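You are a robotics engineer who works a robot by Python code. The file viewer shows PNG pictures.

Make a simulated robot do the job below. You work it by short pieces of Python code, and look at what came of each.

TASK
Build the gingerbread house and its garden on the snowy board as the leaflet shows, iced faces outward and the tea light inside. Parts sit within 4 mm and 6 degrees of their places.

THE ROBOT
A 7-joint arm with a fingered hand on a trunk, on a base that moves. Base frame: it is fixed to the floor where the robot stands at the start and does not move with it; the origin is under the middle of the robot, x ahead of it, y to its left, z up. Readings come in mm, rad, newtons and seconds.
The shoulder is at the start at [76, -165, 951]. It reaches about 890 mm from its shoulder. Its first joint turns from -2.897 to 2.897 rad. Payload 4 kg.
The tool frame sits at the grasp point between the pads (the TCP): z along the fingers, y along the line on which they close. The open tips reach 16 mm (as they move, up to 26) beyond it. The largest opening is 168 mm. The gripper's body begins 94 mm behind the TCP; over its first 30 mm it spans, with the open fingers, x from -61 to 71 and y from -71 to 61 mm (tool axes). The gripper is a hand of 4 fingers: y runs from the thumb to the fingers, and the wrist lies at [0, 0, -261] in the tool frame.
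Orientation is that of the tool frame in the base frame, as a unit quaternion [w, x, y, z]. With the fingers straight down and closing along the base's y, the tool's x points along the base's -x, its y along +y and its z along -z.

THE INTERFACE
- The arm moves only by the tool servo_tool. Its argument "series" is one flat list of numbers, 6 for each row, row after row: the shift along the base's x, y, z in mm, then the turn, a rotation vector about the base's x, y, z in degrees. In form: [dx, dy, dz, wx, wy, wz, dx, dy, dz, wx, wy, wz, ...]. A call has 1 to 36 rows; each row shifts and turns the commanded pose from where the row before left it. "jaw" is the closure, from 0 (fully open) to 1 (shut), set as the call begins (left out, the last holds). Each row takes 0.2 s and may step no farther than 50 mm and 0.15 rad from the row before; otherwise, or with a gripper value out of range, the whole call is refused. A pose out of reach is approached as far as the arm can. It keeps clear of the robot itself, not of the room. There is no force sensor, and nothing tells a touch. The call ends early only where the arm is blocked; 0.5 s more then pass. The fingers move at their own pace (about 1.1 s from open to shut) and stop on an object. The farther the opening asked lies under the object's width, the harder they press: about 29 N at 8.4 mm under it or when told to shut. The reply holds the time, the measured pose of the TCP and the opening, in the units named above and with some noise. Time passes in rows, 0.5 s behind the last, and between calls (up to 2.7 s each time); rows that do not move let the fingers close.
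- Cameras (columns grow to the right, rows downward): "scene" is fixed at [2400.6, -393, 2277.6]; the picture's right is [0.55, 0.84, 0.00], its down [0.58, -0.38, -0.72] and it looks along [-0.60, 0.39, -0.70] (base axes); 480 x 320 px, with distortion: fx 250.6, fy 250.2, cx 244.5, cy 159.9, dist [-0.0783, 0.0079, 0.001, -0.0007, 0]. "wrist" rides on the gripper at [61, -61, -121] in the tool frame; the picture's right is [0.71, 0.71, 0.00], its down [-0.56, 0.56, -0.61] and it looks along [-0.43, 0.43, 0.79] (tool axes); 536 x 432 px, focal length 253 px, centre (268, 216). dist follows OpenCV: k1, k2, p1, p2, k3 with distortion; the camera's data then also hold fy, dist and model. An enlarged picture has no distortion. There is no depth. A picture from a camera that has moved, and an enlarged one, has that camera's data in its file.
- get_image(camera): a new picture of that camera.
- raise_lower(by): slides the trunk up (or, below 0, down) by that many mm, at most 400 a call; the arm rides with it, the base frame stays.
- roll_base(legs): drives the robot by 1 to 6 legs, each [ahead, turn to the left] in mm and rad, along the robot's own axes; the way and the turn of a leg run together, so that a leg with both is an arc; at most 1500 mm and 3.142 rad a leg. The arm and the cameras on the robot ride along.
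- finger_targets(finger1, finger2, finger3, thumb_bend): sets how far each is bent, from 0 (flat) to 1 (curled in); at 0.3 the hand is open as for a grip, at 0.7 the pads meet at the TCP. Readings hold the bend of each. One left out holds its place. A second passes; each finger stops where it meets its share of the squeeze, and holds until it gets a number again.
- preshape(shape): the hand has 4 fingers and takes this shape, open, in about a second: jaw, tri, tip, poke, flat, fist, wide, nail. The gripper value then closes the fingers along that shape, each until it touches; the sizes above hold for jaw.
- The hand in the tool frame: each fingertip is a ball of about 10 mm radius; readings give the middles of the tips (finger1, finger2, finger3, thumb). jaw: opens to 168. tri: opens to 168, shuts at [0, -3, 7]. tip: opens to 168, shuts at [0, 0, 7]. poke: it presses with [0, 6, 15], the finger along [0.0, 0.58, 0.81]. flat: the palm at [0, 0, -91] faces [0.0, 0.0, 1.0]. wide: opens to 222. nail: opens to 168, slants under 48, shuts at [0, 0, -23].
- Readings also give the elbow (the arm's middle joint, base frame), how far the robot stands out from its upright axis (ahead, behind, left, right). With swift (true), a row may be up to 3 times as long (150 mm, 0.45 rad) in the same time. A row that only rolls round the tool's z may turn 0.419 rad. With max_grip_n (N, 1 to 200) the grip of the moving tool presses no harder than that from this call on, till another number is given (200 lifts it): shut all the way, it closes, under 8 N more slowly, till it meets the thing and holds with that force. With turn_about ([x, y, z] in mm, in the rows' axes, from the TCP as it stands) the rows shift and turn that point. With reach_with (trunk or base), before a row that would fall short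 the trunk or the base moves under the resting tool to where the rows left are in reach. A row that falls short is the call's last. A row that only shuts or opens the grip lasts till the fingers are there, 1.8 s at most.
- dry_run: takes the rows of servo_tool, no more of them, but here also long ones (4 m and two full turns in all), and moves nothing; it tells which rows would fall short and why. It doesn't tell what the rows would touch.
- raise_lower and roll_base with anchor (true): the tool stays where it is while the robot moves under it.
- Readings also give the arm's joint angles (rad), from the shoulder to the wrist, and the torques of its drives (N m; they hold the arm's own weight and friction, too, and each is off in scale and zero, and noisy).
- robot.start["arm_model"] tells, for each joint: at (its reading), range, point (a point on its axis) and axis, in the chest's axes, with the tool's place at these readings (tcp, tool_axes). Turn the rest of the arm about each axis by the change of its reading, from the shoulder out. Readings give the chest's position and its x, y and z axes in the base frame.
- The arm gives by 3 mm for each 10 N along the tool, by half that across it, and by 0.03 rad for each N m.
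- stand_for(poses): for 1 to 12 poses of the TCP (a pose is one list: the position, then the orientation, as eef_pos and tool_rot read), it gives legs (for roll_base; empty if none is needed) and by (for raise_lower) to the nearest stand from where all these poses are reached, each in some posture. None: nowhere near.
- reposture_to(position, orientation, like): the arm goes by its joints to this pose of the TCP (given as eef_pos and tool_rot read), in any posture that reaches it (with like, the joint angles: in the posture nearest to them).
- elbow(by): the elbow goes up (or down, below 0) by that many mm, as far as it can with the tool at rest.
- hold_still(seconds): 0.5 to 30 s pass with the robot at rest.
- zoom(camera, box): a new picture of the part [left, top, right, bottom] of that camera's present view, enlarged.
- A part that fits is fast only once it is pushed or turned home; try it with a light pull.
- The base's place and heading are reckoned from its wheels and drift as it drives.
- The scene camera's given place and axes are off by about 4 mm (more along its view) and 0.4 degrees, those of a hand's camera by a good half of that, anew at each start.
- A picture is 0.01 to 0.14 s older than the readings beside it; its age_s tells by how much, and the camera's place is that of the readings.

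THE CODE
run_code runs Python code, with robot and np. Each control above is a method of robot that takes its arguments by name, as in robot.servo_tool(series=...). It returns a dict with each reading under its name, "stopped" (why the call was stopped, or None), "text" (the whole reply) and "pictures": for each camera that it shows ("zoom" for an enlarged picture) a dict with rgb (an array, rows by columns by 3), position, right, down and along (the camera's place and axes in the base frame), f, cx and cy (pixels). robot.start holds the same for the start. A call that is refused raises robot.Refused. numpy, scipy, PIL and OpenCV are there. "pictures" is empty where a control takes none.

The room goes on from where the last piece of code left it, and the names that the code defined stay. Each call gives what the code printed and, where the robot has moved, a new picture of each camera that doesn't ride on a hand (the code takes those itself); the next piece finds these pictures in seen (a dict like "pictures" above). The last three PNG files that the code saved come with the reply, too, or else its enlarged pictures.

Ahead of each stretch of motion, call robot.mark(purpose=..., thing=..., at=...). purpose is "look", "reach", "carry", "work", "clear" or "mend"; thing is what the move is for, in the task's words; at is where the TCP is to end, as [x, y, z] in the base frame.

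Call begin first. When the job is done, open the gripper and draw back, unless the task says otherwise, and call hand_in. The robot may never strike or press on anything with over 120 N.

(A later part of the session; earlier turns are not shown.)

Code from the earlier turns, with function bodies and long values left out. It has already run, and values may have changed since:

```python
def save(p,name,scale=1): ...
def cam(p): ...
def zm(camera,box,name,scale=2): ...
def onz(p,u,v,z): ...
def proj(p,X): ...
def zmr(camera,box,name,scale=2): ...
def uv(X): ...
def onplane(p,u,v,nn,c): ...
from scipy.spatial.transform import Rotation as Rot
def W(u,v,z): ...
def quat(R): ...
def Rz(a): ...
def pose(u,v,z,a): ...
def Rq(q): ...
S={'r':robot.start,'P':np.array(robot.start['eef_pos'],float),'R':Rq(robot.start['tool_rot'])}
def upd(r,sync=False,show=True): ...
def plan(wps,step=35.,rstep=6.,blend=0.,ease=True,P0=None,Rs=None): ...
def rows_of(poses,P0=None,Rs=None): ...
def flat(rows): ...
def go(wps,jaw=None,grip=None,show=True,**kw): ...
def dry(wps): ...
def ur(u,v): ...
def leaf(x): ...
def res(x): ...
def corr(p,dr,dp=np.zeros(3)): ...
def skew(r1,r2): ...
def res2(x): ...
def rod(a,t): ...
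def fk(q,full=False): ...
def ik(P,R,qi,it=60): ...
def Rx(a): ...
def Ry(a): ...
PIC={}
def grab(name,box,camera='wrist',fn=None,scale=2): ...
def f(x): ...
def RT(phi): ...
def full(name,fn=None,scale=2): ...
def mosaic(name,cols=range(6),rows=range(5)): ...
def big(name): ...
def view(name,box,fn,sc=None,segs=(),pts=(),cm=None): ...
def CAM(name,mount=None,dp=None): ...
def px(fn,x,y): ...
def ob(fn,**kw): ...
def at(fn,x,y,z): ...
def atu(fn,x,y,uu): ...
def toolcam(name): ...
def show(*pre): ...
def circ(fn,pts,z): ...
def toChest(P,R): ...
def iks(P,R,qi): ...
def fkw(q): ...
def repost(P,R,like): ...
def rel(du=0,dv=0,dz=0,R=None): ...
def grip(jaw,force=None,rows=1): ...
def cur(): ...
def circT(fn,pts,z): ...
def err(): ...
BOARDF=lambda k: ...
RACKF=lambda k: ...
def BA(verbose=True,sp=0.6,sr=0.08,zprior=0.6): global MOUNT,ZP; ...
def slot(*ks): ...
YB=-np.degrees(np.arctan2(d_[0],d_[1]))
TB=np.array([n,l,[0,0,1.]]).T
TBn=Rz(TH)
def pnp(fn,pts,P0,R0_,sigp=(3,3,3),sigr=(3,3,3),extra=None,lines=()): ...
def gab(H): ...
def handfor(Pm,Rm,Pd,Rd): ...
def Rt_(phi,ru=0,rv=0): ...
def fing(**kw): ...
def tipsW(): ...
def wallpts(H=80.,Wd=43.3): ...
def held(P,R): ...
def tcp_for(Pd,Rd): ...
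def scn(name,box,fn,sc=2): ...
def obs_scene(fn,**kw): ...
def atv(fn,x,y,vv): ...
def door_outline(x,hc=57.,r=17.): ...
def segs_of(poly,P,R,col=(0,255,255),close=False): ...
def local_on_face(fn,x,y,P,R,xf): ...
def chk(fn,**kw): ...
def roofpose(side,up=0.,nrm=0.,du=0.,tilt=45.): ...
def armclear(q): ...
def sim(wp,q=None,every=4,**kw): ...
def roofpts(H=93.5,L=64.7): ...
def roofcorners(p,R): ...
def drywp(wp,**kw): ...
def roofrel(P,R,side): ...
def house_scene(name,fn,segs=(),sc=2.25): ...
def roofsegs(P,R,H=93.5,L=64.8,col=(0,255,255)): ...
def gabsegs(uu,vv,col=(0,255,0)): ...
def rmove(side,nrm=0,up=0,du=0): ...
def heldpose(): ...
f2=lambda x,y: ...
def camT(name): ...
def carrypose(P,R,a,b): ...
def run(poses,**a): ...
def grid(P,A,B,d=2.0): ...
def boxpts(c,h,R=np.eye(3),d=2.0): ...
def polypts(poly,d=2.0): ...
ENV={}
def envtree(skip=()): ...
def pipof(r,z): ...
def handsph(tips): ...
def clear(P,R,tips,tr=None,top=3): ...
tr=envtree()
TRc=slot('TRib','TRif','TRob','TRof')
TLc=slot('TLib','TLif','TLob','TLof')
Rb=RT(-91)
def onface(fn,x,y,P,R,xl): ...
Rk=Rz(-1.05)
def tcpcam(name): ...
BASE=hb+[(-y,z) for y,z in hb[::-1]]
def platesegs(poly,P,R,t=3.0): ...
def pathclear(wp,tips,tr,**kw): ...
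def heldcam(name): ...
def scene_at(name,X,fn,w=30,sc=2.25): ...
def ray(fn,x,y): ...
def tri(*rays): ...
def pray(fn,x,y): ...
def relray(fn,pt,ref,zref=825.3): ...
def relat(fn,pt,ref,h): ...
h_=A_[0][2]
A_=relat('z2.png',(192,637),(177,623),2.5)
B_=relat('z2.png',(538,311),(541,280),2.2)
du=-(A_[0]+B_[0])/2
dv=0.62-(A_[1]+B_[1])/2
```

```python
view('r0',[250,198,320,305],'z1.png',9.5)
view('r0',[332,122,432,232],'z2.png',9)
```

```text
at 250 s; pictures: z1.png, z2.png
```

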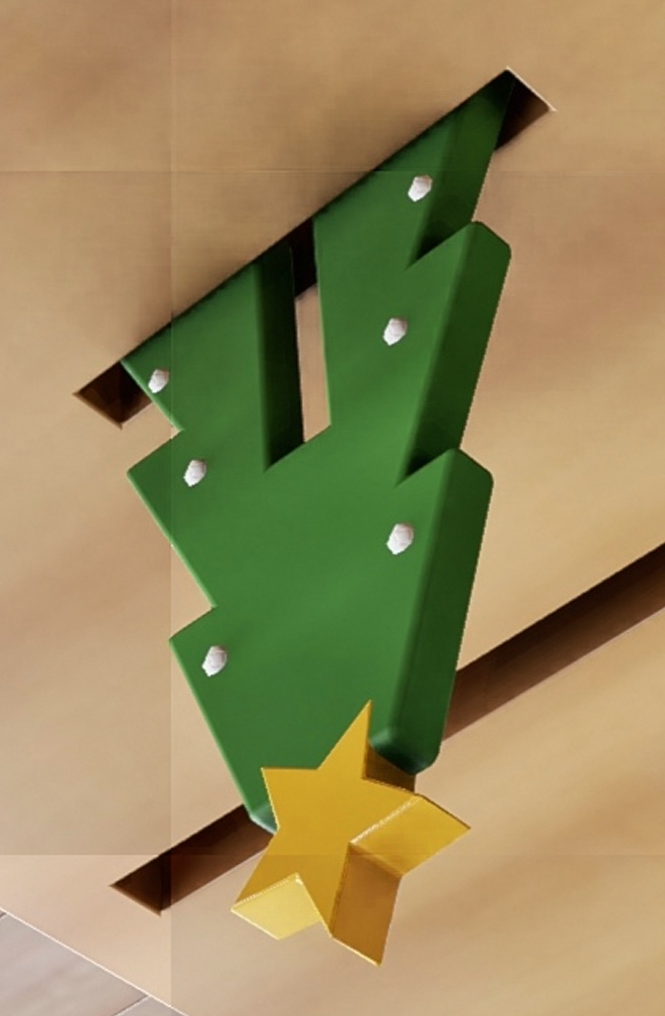

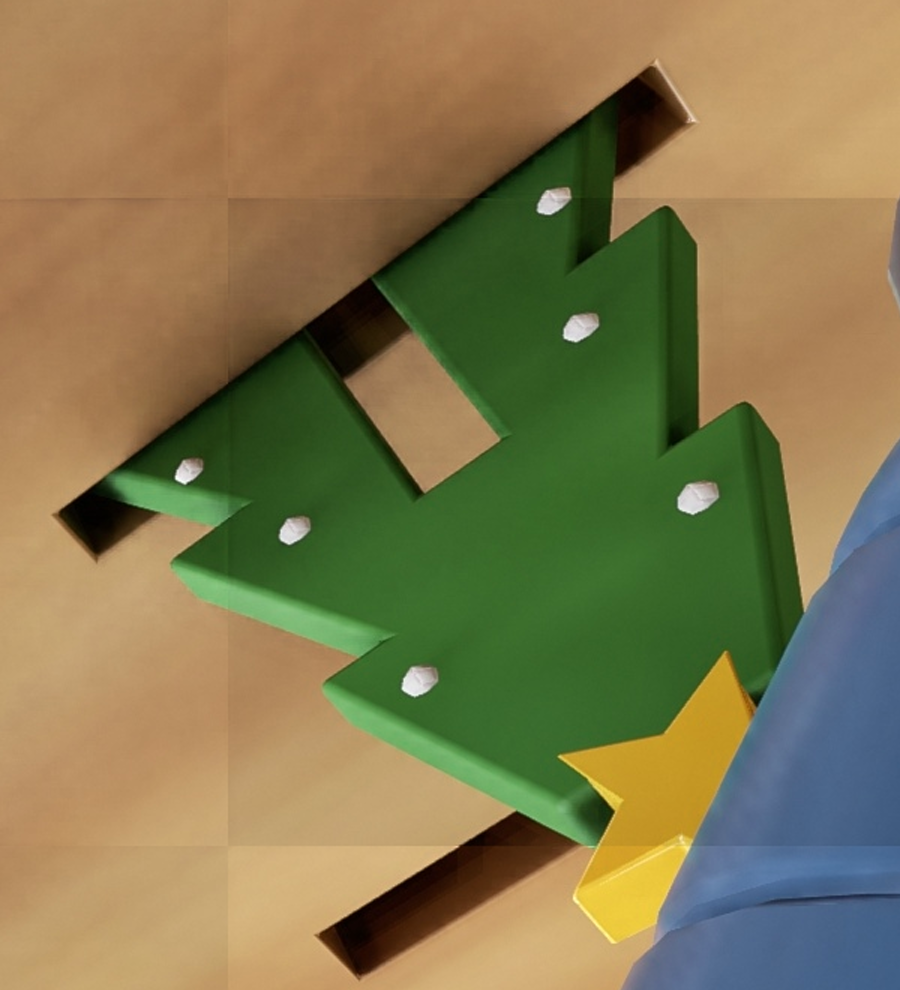

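```python
T1=np.array([467.8,-1015.75,808.5]); T2=np.array([469.6,-916.3,808.5])
for nm_,pp in dict(t2L=(476,219),t2R=(126,473),t3L=(456,447),t3R=(169,641),n1L=(408,267),n1R=(180,428),n2L=(397,485),n2R=(216,606),stL=(331,425),stR=(267,471),shL=(385,740),shR=(250,815),dot1=(419,187),dot2=(395,330),dot3=(400,537),dot4=(158,380),dot5=(195,471),dot6=(214,660)).items():
    print(nm_,onface('z1.png',*pp,T1,Rk,-3).round(1),end='; ')
print()
for xl in (-3,-3.5,-4):
    print(xl,{k:onface('z1.png',*pp,T1,Rk,xl).round(1)[1:].tolist() for k,pp in dict(lowL=(370,700),lowR=(261,767),sideL=(415,795),sideR=(231,909),top=(332,936)).items()})
    print('  back',{k:onface('z1.png',*pp,T1,Rk,-xl).round(1)[1:].tolist() for k,pp in dict(sideL=(471,827),sideR=(278,939),top=(380,966)).items()})
for nm_,pp in dict(t2L=(667,204),t2R=(169,565),t3L=(746,399),t3R=(321,688),n1L=(566,274),n1R=(250,501),n2L=(659,458),n2R=(397,635),stL=(511,435),stR=(414,501),dot1=(553,200),dot2=(580,327),dot3=(698,497),dot4=(188,470),dot5=(294,529),dot6=(420,680)).items():
    print(nm_,onface('z2.png',*pp,T2,Rk,-3).round(1),end='; ')
print({k:onface('z2.png',*pp,T2,Rk,-3.5).round(1)[1:].tolist() for k,pp in dict(lowL=(726,650),lowR=(558,755),sideR=(573,897)).items()})
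```

```text
t2L [-3.  23.7 28.9]; t2R [ -3.  -22.6  29.2]; t3L [-3.  17.9 54.9]; t3R [ -3.  -16.6  55. ]; n1L [-3.  15.3 28.8]; n1R [ -3.  -15.   28.3]; n2L [-3.  11.2 54.7]; n2R [ -3.  -10.6  54.6]; stL [-3.   4.4 42.2]; stR [-3.  -3.7 42.4]; shL [-3.   7.3 80.1]; shR [-3.  -7.4 79.3]; dot1 [-3.  17.8 18.8]; dot2 [-3.  12.9 35.8]; dot3 [-3.  10.9 60.6]; dot4 [ -3.  -18.1  18.9]; dot5 [ -3.  -13.   35.8]; dot6 [ -3.  -11.   60.7]; 
-3 {'lowL': [6.1, 75.4], 'lowR': [-6.0, 75.3], 'sideL': [9.7, 86.7], 'sideR': [-9.8, 87.1], 'top': [0.5, 94.6]}
  back {'sideL': [10.2, 86.7], 'sideR': [-10.3, 86.7], 'top': [0.0, 94.1]}
-3.5 {'lowL': [6.5, 75.9], 'lowR': [-5.5, 75.8], 'sideL': [10.1, 87.2], 'sideR': [-9.3, 87.6], 'top': [0.9, 95.1]}
  back {'sideL': [9.8, 86.2], 'sideR': [-10.7, 86.3], 'top': [-0.4, 93.7]}
-4 {'lowL': [6.9, 76.4], 'lowR': [-5.1, 76.3], 'sideL': [10.5, 87.6], 'sideR': [-8.9, 88.1], 'top': [1.4, 95.5]}
  back {'sideL': [9.5, 85.8], 'sideR': [-11.2, 85.8], 'top': [-0.8, 93.3]}
t2L [-3.  23.2 29. ]; t2R [ -3.  -23.3  29.2]; t3L [-3.  17.3 54.6]; t3R [ -3.  -17.4  55. ]; n1L [-3.  14.7 28.7]; n1R [ -3.  -14.9  28.5]; n2L [-3.  10.7 54.7]; n2R [ -3.  -10.7  54.8]; stL [-3.   4.2 42.2]; stR [-3.  -4.3 42. ]; dot1 [-3.  17.8 18.7]; dot2 [-3.  12.8 35.7]; dot3 [-3.  10.9 60.7]; dot4 [ -3.  -18.1  18.8]; dot5 [ -3.  -13.   35.7]; dot6 [ -3.  -11.   60.7]; {'lowL': [6.0, 75.7], 'lowR': [-6.1, 75.7], 'sideR': [-10.1, 87.6]}
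at 250 s; pictures: none, as the robot has not moved
```

```python
ht=[(4.2,42.2),(4.2,0),(29.7,0),(15,28.7),(23.5,28.7),(10.8,54.7),(17.5,54.7),(7.3,80),(4.2,82),(10.1,86.9),(2.4,87),(0,94.4)]
TOP=ht+[(-y,z) for y,z in ht[::-1]]
bp=polypts(BASE,1.5)
ENV['baseR']=np.vstack([np.c_[TRc[0]+bp[:,0],np.full(len(bp),TRc[1]+x_),825.3+bp[:,1]] for x_ in (-3,3)])
ENV['baseL']=np.vstack([np.c_[TLc[0]+bp[:,0],np.full(len(bp),TLc[1]+x_),825.3+bp[:,1]] for x_ in (-3,3)])
tr=envtree()
Pg=W(469.6,-916.3,901.0)
wpA=[(S['P']+[0,0,42],S['R'],14),(S['P']+W(0,0,125),S['R']),(W(692,-230,1040),RT(-10))]
wpB=[(W(680,-420,1035),RT(-30)),(W(600,-700,1000),RT(-68)),(Pg+W(15,22,68),RT(-89)),(Pg+[0,0,38],Rb,25),(Pg,Rb,13)]
L=[(clear(uv(p_),R_,[(31,7),(18,7),(31,7),(18,7)],tr,1)[0],uv(p_).round()) for p_,R_ in plan(wpA,blend=0.5)]; print(L[-6:])
sim(wpA+wpB,every=5,blend=0.7); pathclear(wpA+wpB,[(31,7),(18,7),(31,7),(18,7)],envtree(skip=('baseL',)),blend=0.7)
```

```text
[((np.float64(45.3), 'f4 dist 1.0', 'ridge'), array([ 692., -139.,  988.])), ((np.float64(55.6), 'f4 dist 0.6', 'ridge'), array([ 692., -148., 1012.])), ((np.float64(45.5), 'f4 dist 0.2', 'ridge'), array([ 692., -171., 1026.])), ((np.float64(27.6), 'f4 dist 0.0', 'ridge'), array([ 692., -201., 1033.])), ((np.float64(23.8), 'f4 dist 0.0', 'ridge'), array([ 692., -222., 1038.])), ((np.float64(25.5), 'f4 dist 0.0', 'ridge'), array([ 692., -230., 1040.]))]
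0 [ 691.77 -138.43  897.55] [ 0.   -0.75  0.91  1.04 -0.    1.18 -0.81] 0.0 leaflet 115
5 [ 691.77 -141.04  995.31] [-0.06 -0.66  0.79  0.92 -0.01  1.42 -0.82] 0.0 leaflet 126
10 [ 688.29 -284.96 1038.55] [ 0.23 -0.79  0.49  1.26 -0.    1.39 -0.72] 0.0 leaflet 143
15 [ 670.03 -453.69 1030.74] [ 0.54 -0.83  0.28  1.6  -0.    1.26 -0.66] 0.0 leaflet 165
20 [ 623.55 -616.64 1010.39] [ 0.81 -0.77  0.16  1.83 -0.    1.15 -0.61] 0.0 leaflet 174
25 [ 557.5  -770.98  988.63] [ 1.05 -0.63  0.17  1.89 -0.    1.07 -0.66] 0.0 leaflet 225
30 [ 478.08 -903.15  954.47] [ 1.25 -0.48  0.31  1.84 -0.    1.   -0.76] 0.0 leaflet 267
35 [ 469.44 -916.    901.  ] [ 1.27 -0.47  0.43  1.87 -0.    0.84 -0.78] 0.0 leaflet 269
end [ 469.44 -916.    901.  ] [ 1.27 -0.47  0.43  1.87 -0.    0.84 -0.78] 0.0 269
min clearance ((np.float64(4.2), 'f4 dist 0.2', 'roof1'), array([ 692., -138.,  898.]))
at 250 s; pictures: none, as the robot has not moved
```

```python
robot.mark(purpose='reach',thing='first tree top',at=Pg.round().tolist())
go(wpA,blend=0.5)
go(wpB,jaw=1-42/168,grip=10,blend=0.7)
mosaic('t1'); T_=tipsW(); print(T_,tcpcam('t1'))
view('t1',[170,80,380,300],'z1.png',4.5,segs=platesegs(TOP,T2,Rk))
house_scene('s9','z3.png')
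```

```text
t 252.8 pos [728.2, 35.9, 1038.4] err [-0.   -0.24 -1.6 ] rot err [-0.11 -0.01  0.02] w 20.5 stop None q [0.126, -0.757, 0.593, 1.101, 0.014, 1.447, -0.766] trunk [-585.0, 5.0]
t 258.9 pos [768.6, -684.1, 900.6] err [-0.77 -0.1  -0.4 ] rot err [0.   0.   0.29] w 41.4 stop None q [1.29, -0.492, 0.426, 1.873, 0.003, 0.845, -0.777] trunk [-585.0, 5.0]
[[ 468.68 -884.52  893.9 ]
 [ 498.78 -916.08  893.6 ]
 [ 467.91 -947.1   893.8 ]
 [ 438.9  -915.55  893.7 ]] [ 468.74 -916.32  898.6 ]
at 259 s; pictures: scene, z1.png, z3.png
```

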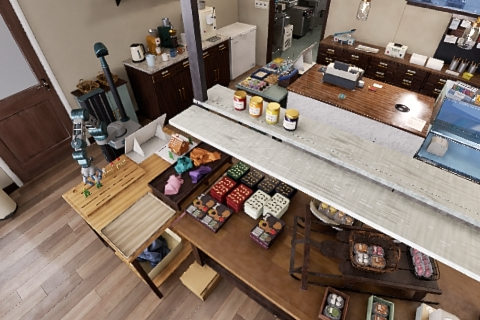

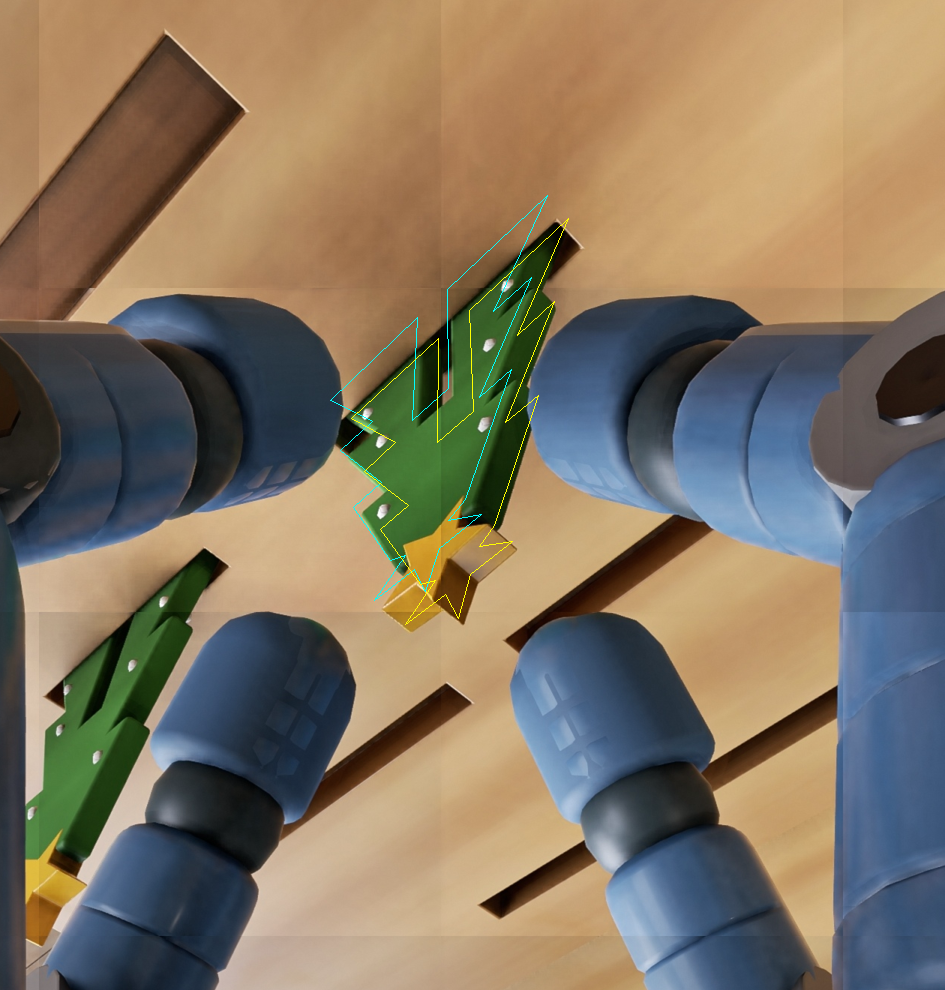

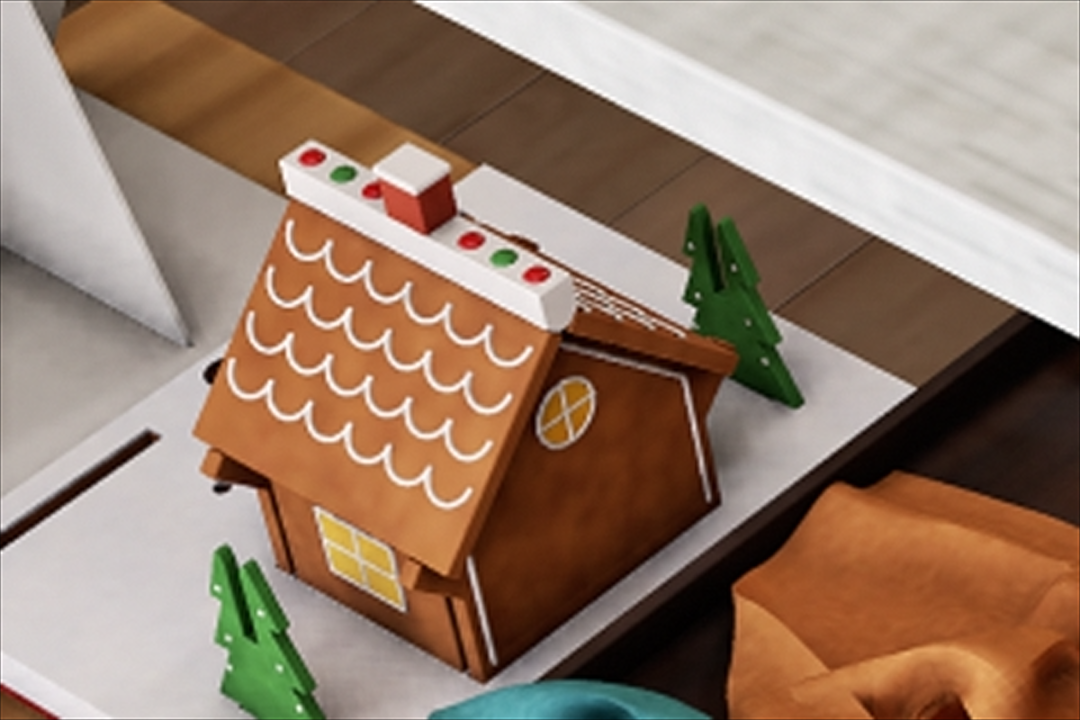

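```python
DOTS=[(-3.3,17.9,19.2),(-3.3,12.9,36.1),(-3.3,10.95,61.1),(-3.3,-17.9,19.2),(-3.3,-12.9,36.1),(-3.3,-10.95,61.1)]
pts=[((-3,0,94.4),(440,594)),((3,0,94.4),(465,624)),((-3,10.1,86.9),(488,524)),((3,10.1,86.9),(518,550)),((-3,-10.1,86.9),(383,607)),((3,-10.1,86.9),(411,632)),((-3,6.1,75.4),(462,499)),((-3,-6.1,75.4),(404,544))]+list(zip(DOTS,[(507,285),(489,344),(484,425),(367,413),(380,441),(382,511)]))
Pm,Rm=pnp('z1.png',pts,T2,Rk,sigp=(2,2,1.5),sigr=(0.7,1.5,0.7))
print('star centre',Pm+Rm@[0,0,85.5],'tcp cam',tcpcam('t1'),'reading',cur())
```

```text
pose [ 471.26 -917.36  807.45] rot [-0.17  0.26 -0.35] res [-1.48  1.21 -0.05  0.26 -0.01 -0.22  0.03 -0.06 -0.22  0.08  0.28 -0.14  0.55 -0.87  0.01  0.14 -0.24  0.21 -0.12  0.22  0.17 -0.18 -0.18 -0.03
  0.21 -0.15  0.28 -0.16]
star centre [ 471.64 -917.11  892.95] tcp cam [ 468.74 -916.32  898.6 ] reading [ 468.69 -915.81  900.6 ]
at 259 s; pictures: none, as the robot has not moved
```

```python
go([rel(1.8,-0.7,0.8)],ease=False)
grip(1.0,10,rows=1)
mosaic('t2',cols=range(2,4),rows=range(1,4)); T_=tipsW(); print(T_,tcpcam('t2'))
view('t2',[190,100,360,280],'z1.png',5.5,segs=platesegs(TOP,Pm,Rm))
```

```text
t 259.5 pos [770.0, -683.3, 900.4] err [-1.3  0.7 -1.4] rot err [-0.03  0.16  0.29] w 41.4 stop None q [1.286, -0.49, 0.429, 1.864, 0.003, 0.848, -0.775] trunk [-585.0, 5.0]
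t 261.5 pos [769.8, -683.3, 900.4] err [-1.5  0.7 -1.4] rot err [-0.03  0.16  0.29] w 6.1 stop None q [1.286, -0.49, 0.429, 1.866, 0.003, 0.848, -0.775] trunk [-585.0, 5.0]
   tips [[17.1, 0.4, 5.4], [-0.8, 13.3, 5.4], [-16.1, -0.1, 5.9], [-0.5, -6.6, 6.1]] [0.66, 0.69, 0.67, 0.7]
[[ 470.69 -898.41  895.01]
 [ 483.37 -916.46  894.96]
 [ 469.78 -931.59  894.49]
 [ 463.48 -915.92  894.32]] [ 470.17 -916.4   899.1 ]
at 262 s; pictures: scene, z1.png
```

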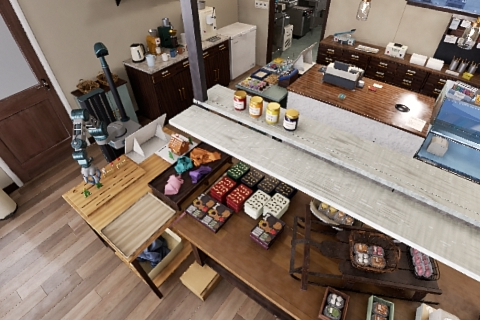

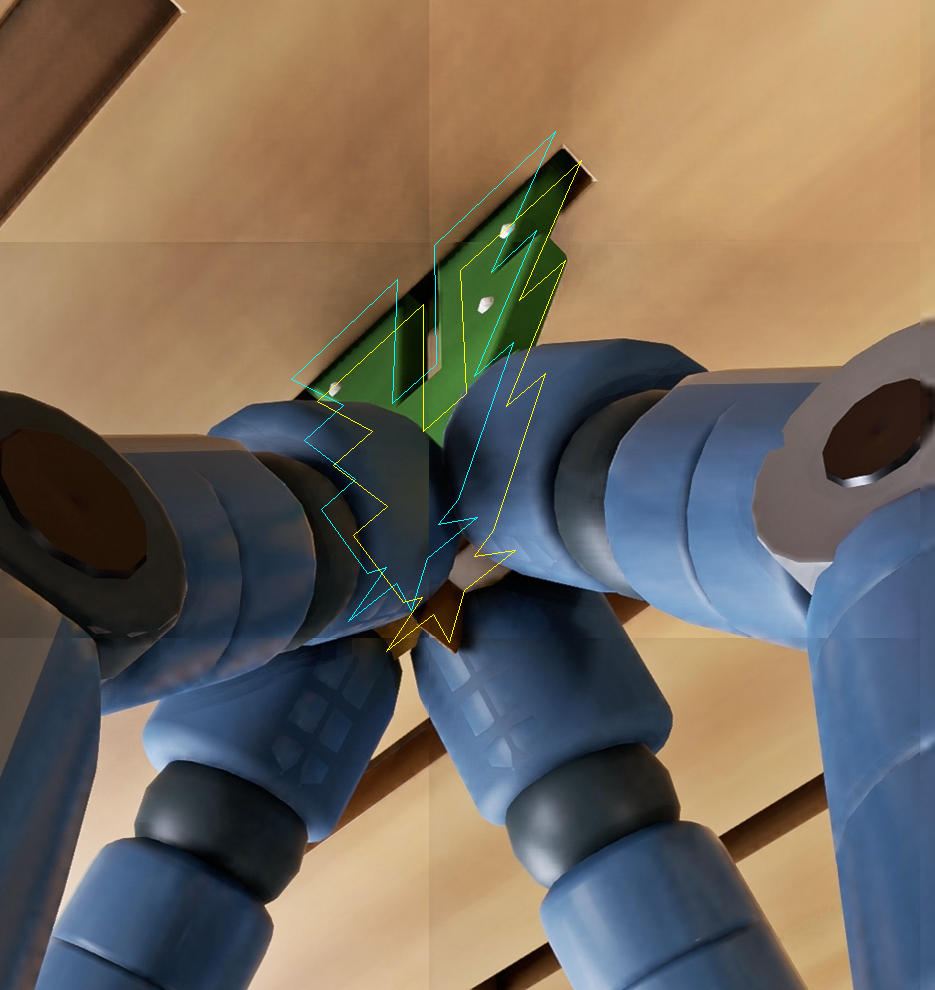

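```python
S['hp']=np.array([0.3,2.6,91.7]); S['hR']=PIC['t2']['Rt'].T@TBn@Rm
Rd=Rz(YB); Pd=np.array([TRc[0],TRc[1],914.]); Ph,Rh=tcp_for(Pd,Rd); print(uv(Ph))
wp=[(S['P']+[0,0,18],S['R'],8),(S['P']+W(5,5,60),S['R'],26),(W(590,-720,1005),Rh),(W(675,-480,1025),Rh),(Ph+W(0,-6,17),Rh),(Ph,Rh,10)]
pathclear(wp,[(18,7),(13,7),(18,7),(13,7)],tr,blend=1.0); r=drywp(wp,blend=1.0)
robot.mark(purpose='carry',thing='first tree top',at=(Ph-[0,0,84]).round().tolist())
go(wp,blend=1.0)
print(cur(),S['r']['fingertips'])
mosaic('t3'); P_,R_=heldcam('t3'); print(P_)
view('t3',[190,70,360,250],'z1.png',5.5,segs=platesegs(TOP,P_,R_))
view('t3',[230,95,320,185],'z2.png',11)
scene_at('s11',[690,-369,915],'z3.png',w=18)
```

```text
[ 687.17 -369.45 1005.69]
min clearance ((np.float64(61.5), 'f1 dist 1.0', 'ridge'), array([ 687., -369., 1006.]))
25 rows
every row is in reach
t 266.8 pos [770.5, -94.7, 1007.4] err [-3.94  0.9   1.71] rot err [-0.07  0.05  0.04] w 4.6 stop None q [0.307, -0.717, 0.367, 1.557, -0.01, 1.216, 0.428] trunk [-585.0, 5.0]
[ 683.82 -367.18 1007.4 ] [[17.1, 0.4, 5.4], [-0.8, 13.3, 5.4], [-16.1, -0.1, 5.9], [0.2, -7.5, 7.7]]
[ 688.61 -367.11  913.77]
at 267 s; pictures: scene, z1.png, z2.png, z3.png
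```

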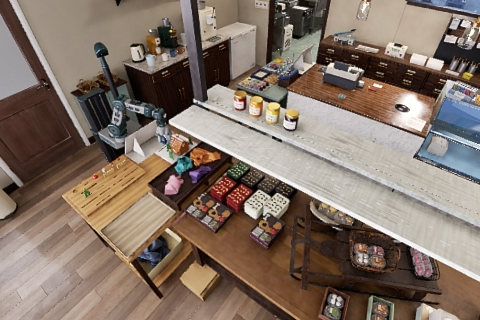

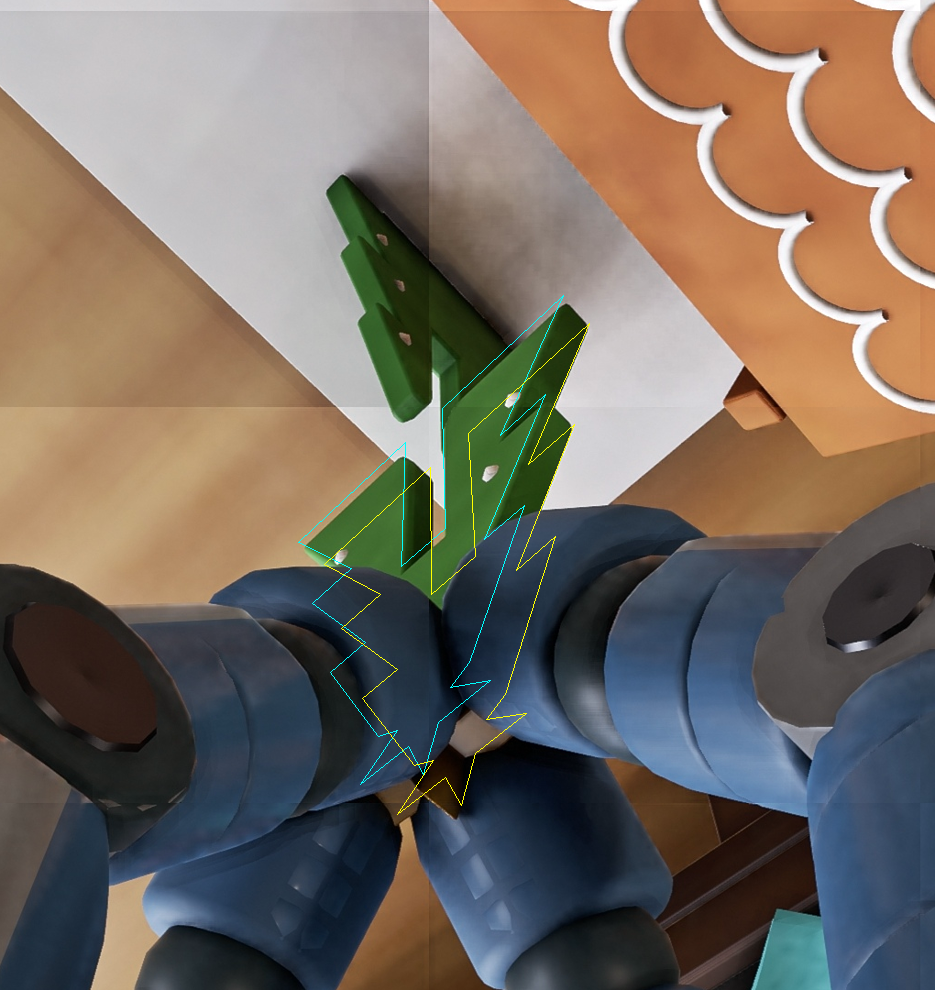

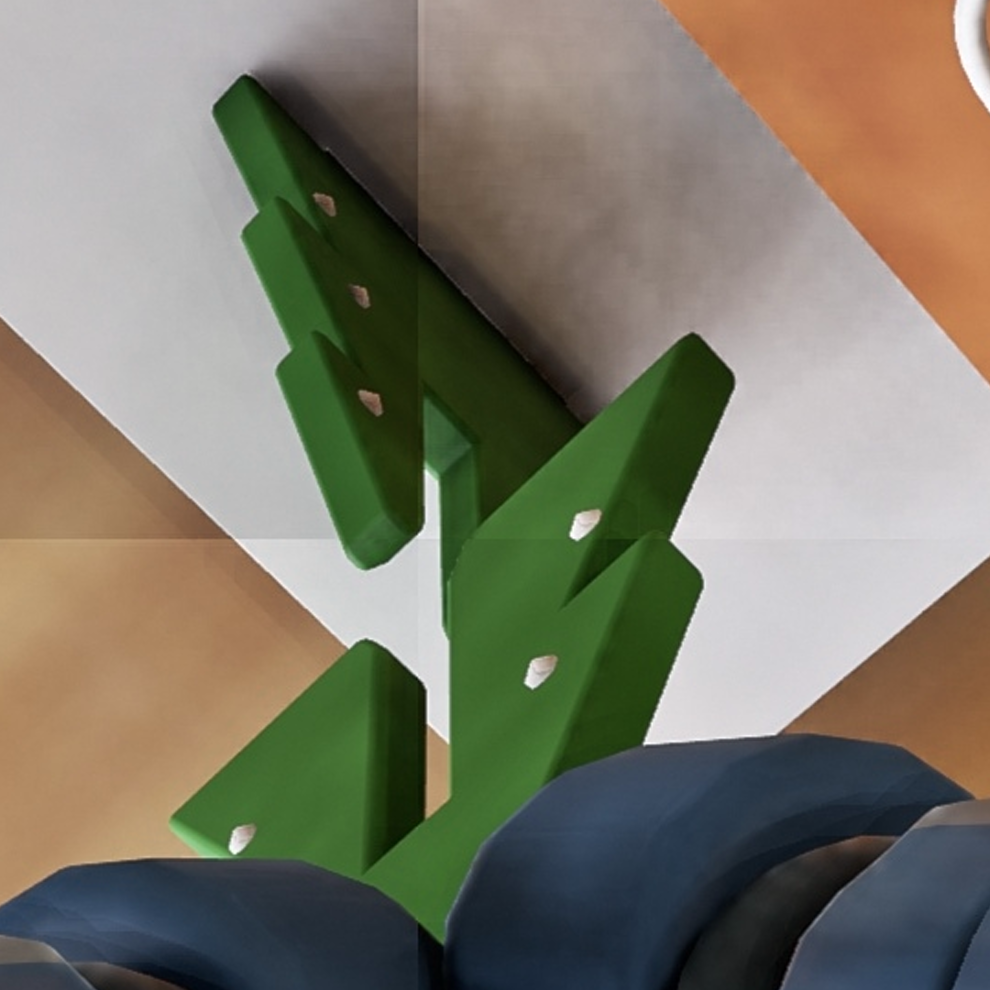

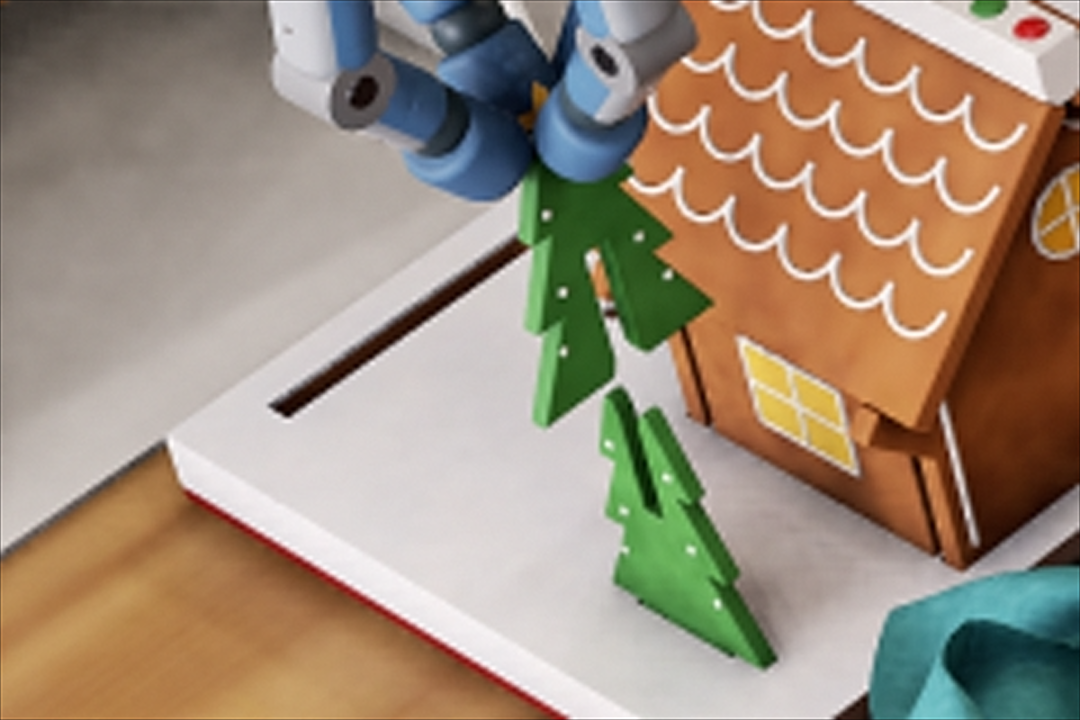

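```python
def fitbase(fn,c_,dots,extra_pts=()):
    pts=[((3.3,y,z),q_) for (x,y,z),q_ in zip(DOTS,dots) if q_ is not None]+list(extra_pts)
    return pnp(fn,pts,np.array([c_[0],c_[1],825.3]),Rz(90+YB),sigp=(2.5,2.5,0.7),sigr=(1.2,0.4,0.5))
PB,RB=fitbase('z2.png',TRc,[(324,204),(359,295),(371,402)],[((2.6,29.3,0.4),(248,73)),((-2.6,29.3,0.4),(212,108)),((2.6,23.2,29),(278,195)),((-2.6,23.2,29),(242,233)),((2.6,17.2,55),(318,330)),((-2.6,17.2,55),(277,374)),((3,4.2,41.5),(424,384)),((3,-4.2,41.5),(480,442)),((-3,-4.2,41.5),(440,480))])
ptsT=[(DOTS[0],(585,523)),(DOTS[1],(540,671)),(DOTS[3],(242,838)),((-2.6,29.3,0.4),(694,332)),((2.6,29.3,0.4),(735,378)),((-2.6,-29.3,0.4),(169,823)),((-2.6,23.2,29),(659,531)),((2.6,23.2,29),(703,578)),((-3,-4.2,42.2),(362,874)),((-3,15,28.7),(562,608)),((3,0,94.4),(474,1361))]
PT,RT_=pnp('z2.png',ptsT,P_,R_,sigp=(2.5,2.5,0.7),sigr=(2,2,2))
def topoff(PT,RT_,PB,RB):
    for zt,zb in ((0,41.5),(42,81),(0,0),(81,81)):
        print('top z',zt,'vs base z',zb,(PT+RT_@[0,0,zt]-PB-RB@[0,0,zb]).round(2))
    print('rot top',Rot.from_matrix(RT_@Rz(YB).T).as_rotvec(degrees=True),'base',Rot.from_matrix(RB@Rz(90+YB).T).as_rotvec(degrees=True))
topoff(PT,RT_,PB,RB)
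sg=platesegs(TOP,PT,RT_)+platesegs(BASE,PB,RB)
view('t3',[230,95,320,185],'z1.png',11,segs=sg)
view('s11',[200,60,370,310],'z3.png',4,segs=sg)
```

```text
pose [ 690.98 -369.45  824.96] rot [-0.03  0.03  0.16] res [ 0.23 -0.16  0.09 -0.13  0.06 -0.19 -0.14 -0.21 -0.05  0.04  0.09  0.08 -0.08  0.22 -0.1   0.1  -0.1  -0.15 -0.15 -0.23  0.34  0.23 -0.14  0.68]
pose [ 688.99 -366.87  915.24] rot [ 0.6  -0.23  0.59] res [-0.09 -0.01 -0.03 -0.19  0.13 -0.1  -0.21 -0.1   0.16  0.18  0.1  -0.12 -0.47  0.14  0.1   0.57  0.15 -0.11 -0.03 -0.12  0.07 -0.03]
top z 0 vs base z 41.5 [-2.01  2.57 48.78]
top z 42 vs base z 81 [-2.15  2.14 51.28]
top z 0 vs base z 0 [-1.99  2.59 90.28]
top z 81 vs base z 81 [-2.25  1.76 90.27]
rot top [ 0.55 -0.16  0.63] base [-0.03  0.03  0.16]
at 267 s; pictures: z1.png, z3.png
```

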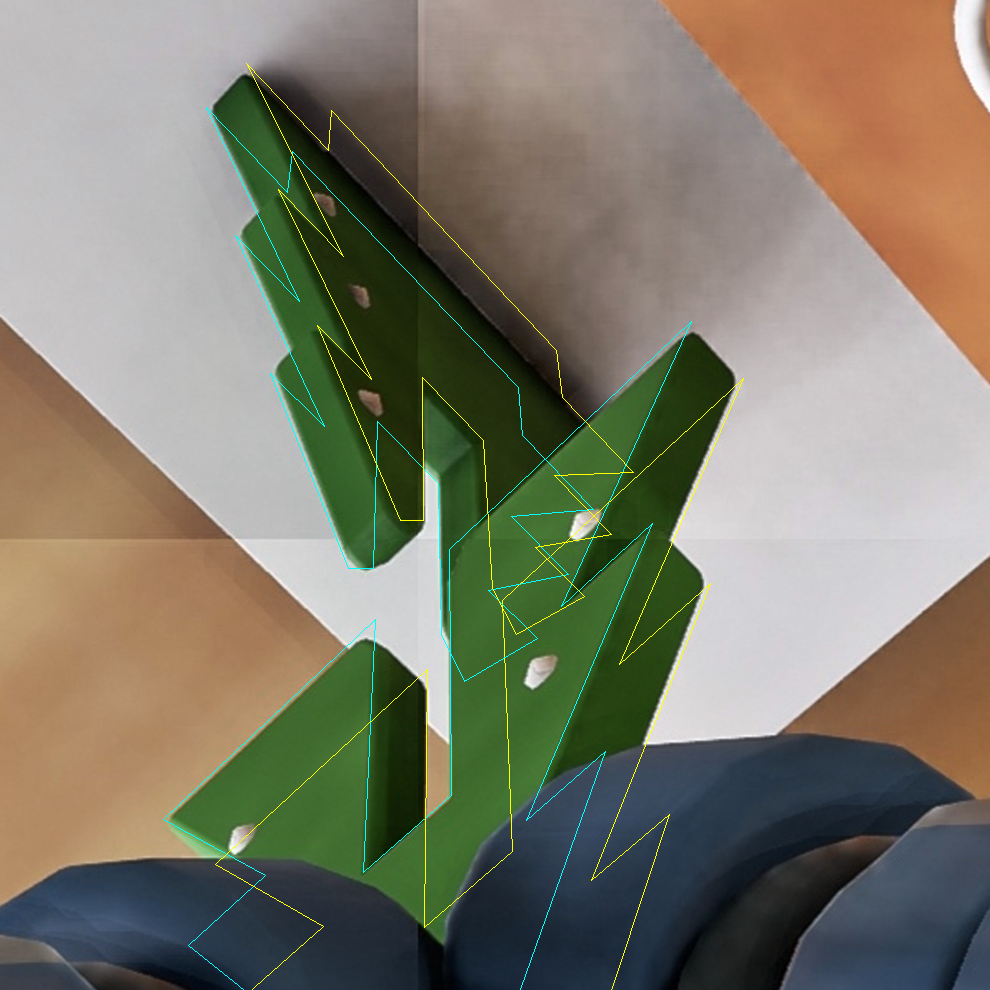

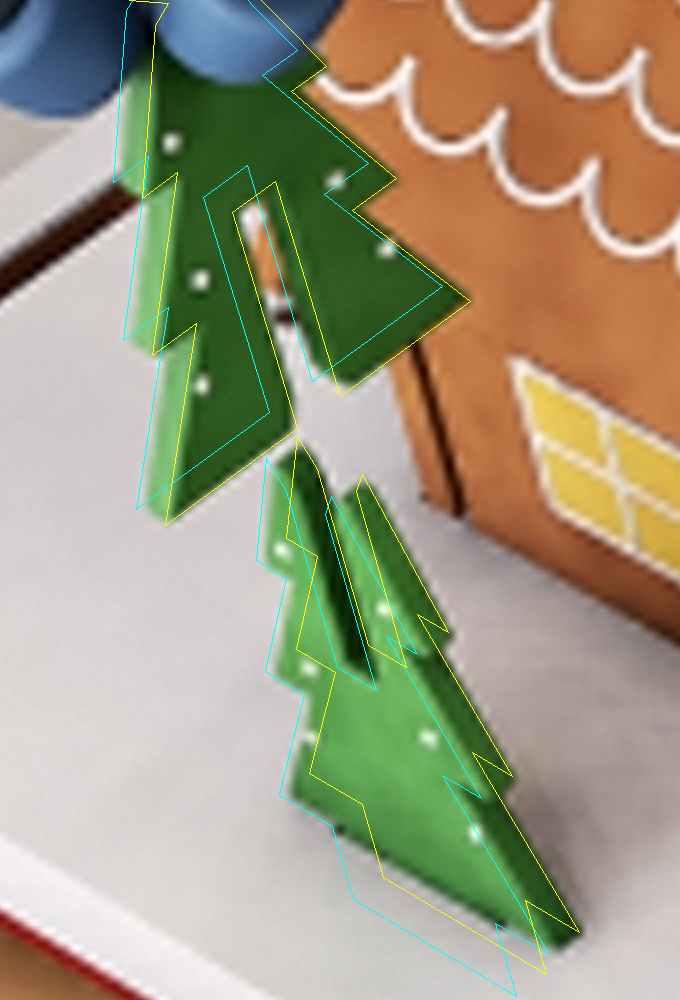

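```python
go([rel(2.1,-2.2,-4)+(3.5,),rel(2.1,-2.2,-46)+(8,)])
mosaic('t4',cols=range(2,4),rows=range(1,4)); PT4,RT4=carrypose(PT,RT_,'t3','t4'); topoff(PT4,RT4,PB,RB)
sg=platesegs(TOP,PT4,RT4)+platesegs(BASE,PB,RB)
view('t4',[225,95,325,195],'z2.png',10)
scene_at('s11',[690,-369,895],'z3.png',w=18); view('s11',[170,40,340,290],'z3.png',4,segs=sg)
```

```text
t 269.0 pos [777.1, -96.7, 959.9] err [-0.09  0.19  0.21] rot err [-0.    0.14  0.04] w 4.5 stop None q [0.323, -0.724, 0.435, 1.627, -0.009, 1.079, 0.419] trunk [-585.0, 5.0]
top z 0 vs base z 41.5 [ 1.39 -0.85  2.98]
top z 42 vs base z 81 [ 1.27 -1.4   5.48]
top z 0 vs base z 0 [ 1.42 -0.83 44.48]
top z 81 vs base z 81 [ 1.17 -1.9  44.48]
rot top [ 0.73 -0.15  0.61] base [-0.03  0.03  0.16]
at 269 s; pictures: scene, z2.png, z3.png
```

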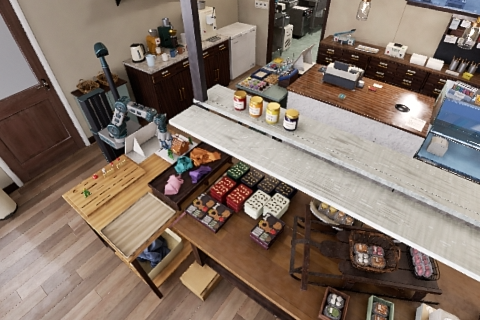

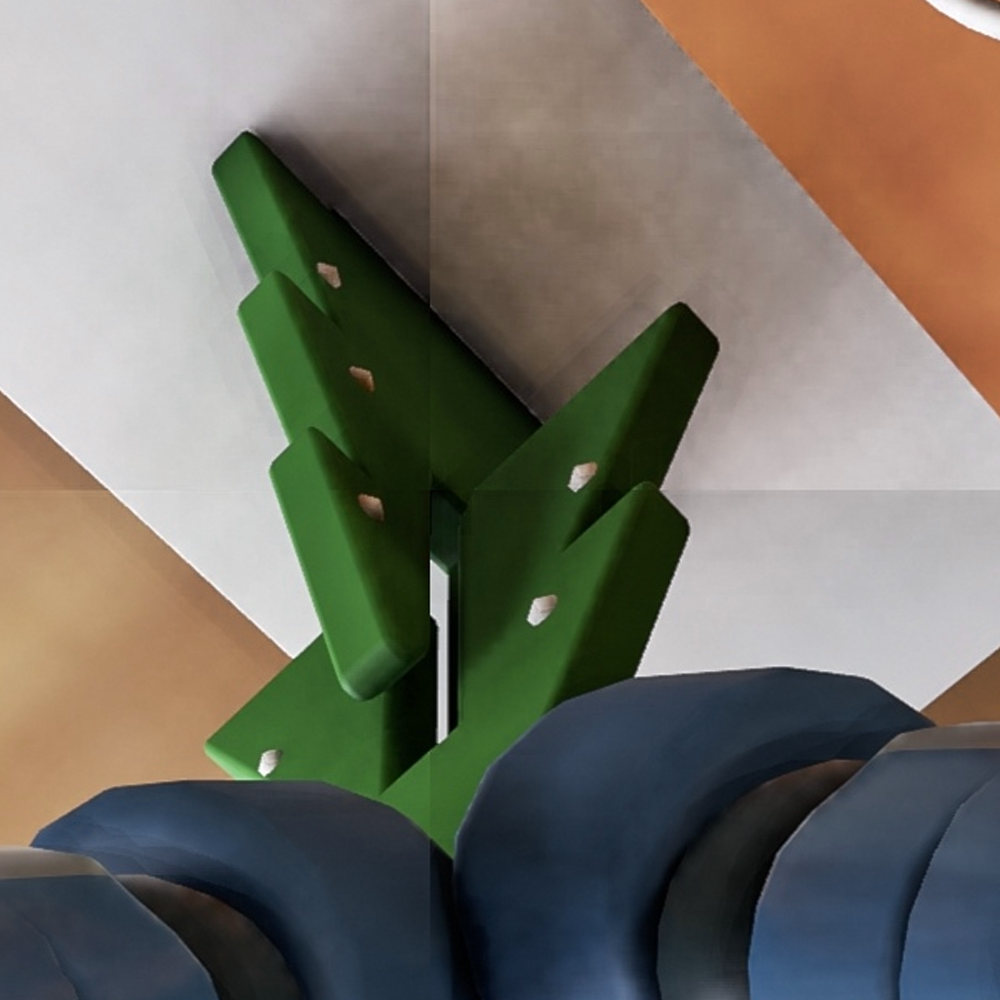

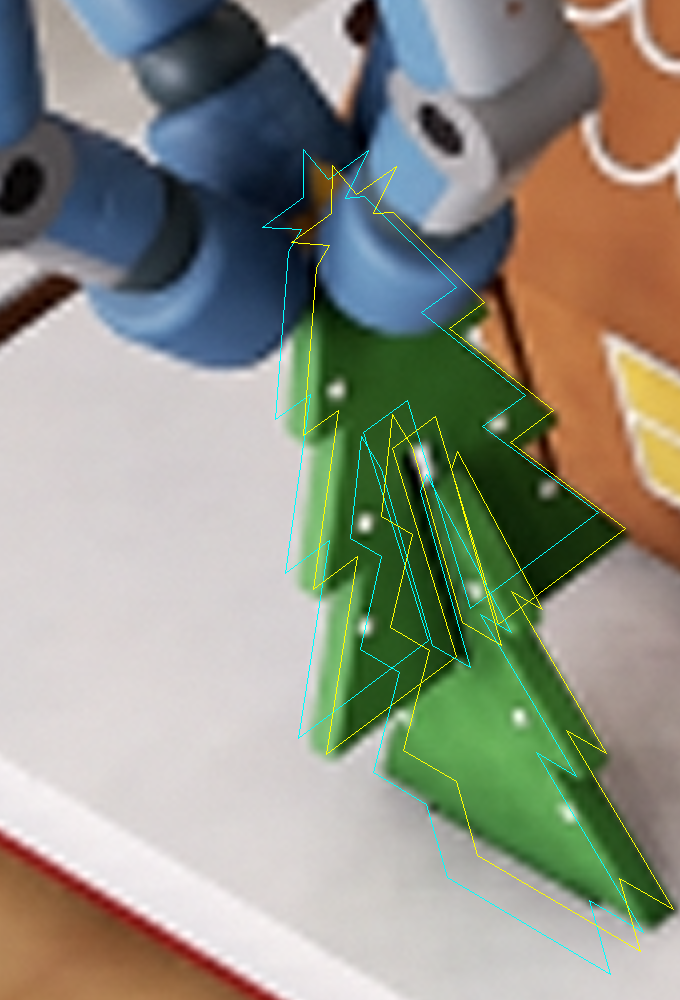

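```python
PB,RB=fitbase('z2.png',TRc,[(329,275),(361,378),(371,506)],[((2.6,29.3,0.4),(247,130)),((-2.6,29.3,0.4),(211,167)),((2.6,23.2,29),(275,268)),((-2.6,23.2,29),(237,310)),((2.6,17.2,55),(313,425)),((-2.6,17.2,55),(270,473))])
print([ (proj(CAM('t4'),TB@(PT4+RT4@np.array(d_)))-[225,95])*10 for d_ in (DOTS[0],DOTS[1],DOTS[3])],'seen (582,475),(542,609),(269,762)')
topoff(PT4,RT4,PB,RB)
```

```text
pose [ 690.62 -369.5   825.36] rot [ 0.7  -0.01 -0.15] res [-0.   -0.17  0.14 -0.1   0.02 -0.13 -0.01 -0.13 -0.09  0.07  0.17  0.28 -0.06  0.18 -0.02  0.27 -0.14 -0.25]
[array([580.96, 475.36]), array([540.57, 608.1 ]), array([271.3 , 760.79])] seen (582,475),(542,609),(269,762)
top z 0 vs base z 41.5 [ 1.79 -0.28  2.59]
top z 42 vs base z 81 [ 1.68 -0.33  5.09]
top z 0 vs base z 0 [ 1.78 -0.78 44.08]
top z 81 vs base z 81 [ 1.59 -0.82 44.08]
rot top [ 0.73 -0.15  0.61] base [ 0.7  -0.01 -0.15]
at 269 s; pictures: none, as the robot has not moved
```

```python
go([rel(-1.5,0.3,-1.5)+(2,),rel(-1.5,0.3,-10)+(4,),rel(-1.5,0.3,-38)+(6,)])
mosaic('t5',cols=range(2,4),rows=range(1,4)); PT5,RT5=carrypose(PT,RT_,'t3','t5'); topoff(PT5,RT5,PB,RB)
view('t5',[205,95,345,255],'z2.png',6.2)
scene_at('s11',[690,-369,880],'z3.png',w=18)
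```

```text
t 271.5 pos [774.8, -96.4, 920.7] err [-0.88  0.76 -0.99] rot err [-0.    0.14  0.13] w 4.4 stop None q [0.326, -0.737, 0.49, 1.682, -0.007, 0.965, 0.422] trunk [-585.0, 5.0]
top z 0 vs base z 41.5 [  0.82   0.18 -37.3 ]
top z 42 vs base z 81 [  0.78   0.21 -34.8 ]
top z 0 vs base z 0 [ 0.81 -0.33  4.2 ]
top z 81 vs base z 81 [ 0.74 -0.21  4.2 ]
rot top [ 0.62 -0.06  0.59] base [ 0.7  -0.01 -0.15]
at 272 s; pictures: scene, z2.png, z3.png
```

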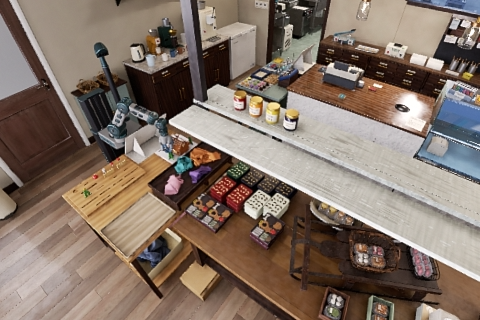

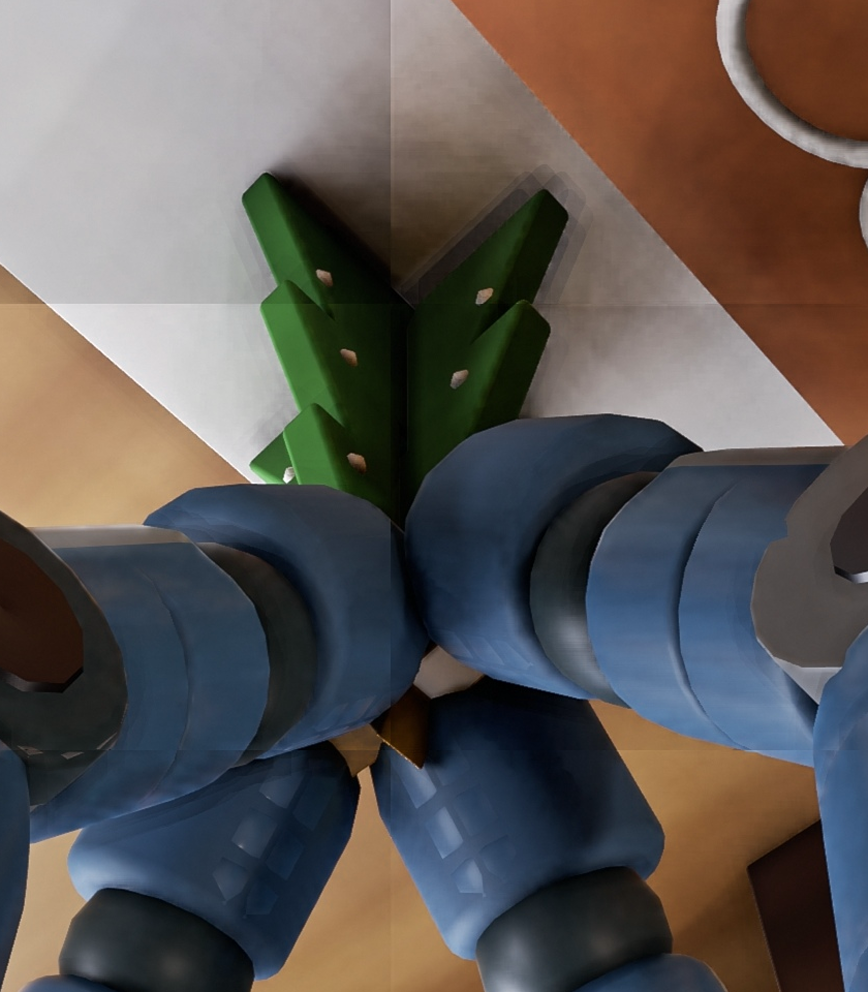

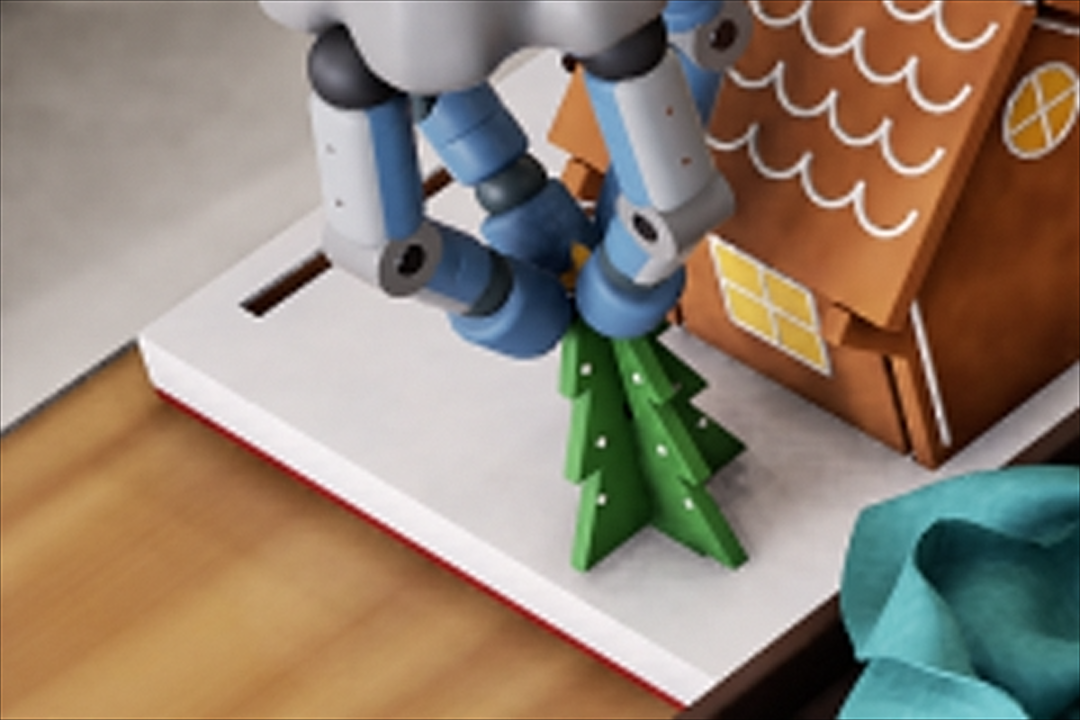

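```python
print(clear(cur(),S['R'],[(31,7)]*4,envtree(skip=('baseR',))))
robot.mark(purpose='clear',thing='first tree top',at=(S['P']+[0,0,40]).round().tolist())
grip(1-42/168)
mosaic('t6',cols=range(2,4),rows=range(1,4))
view('t6',[205,95,345,255],'z2.png',6.2)
scene_at('s11',[690,-369,880],'z3.png',w=18)
```

```text
[(np.float64(12.7), 'f1 dist 0.0', 'roof-1'), (np.float64(35.9), 'f2 dist 0.0', 'gables'), (np.float64(36.6), 'f1 prox', 'ridge')]
t 272.7 pos [774.9, -96.4, 921.0] err [-0.78  0.76 -0.69] rot err [-0.    0.14  0.13] w 43.1 stop None q [0.326, -0.735, 0.49, 1.682, -0.007, 0.967, 0.422] trunk [-585.0, 5.0]
   tips [[31.1, 0.3, 6.7], [0.4, 30.0, 7.1], [-30.9, 0.5, 7.5], [0.2, -30.2, 7.0]] [0.6, 0.6, 0.6, 0.6]
at 273 s; pictures: scene, z2.png, z3.png
```

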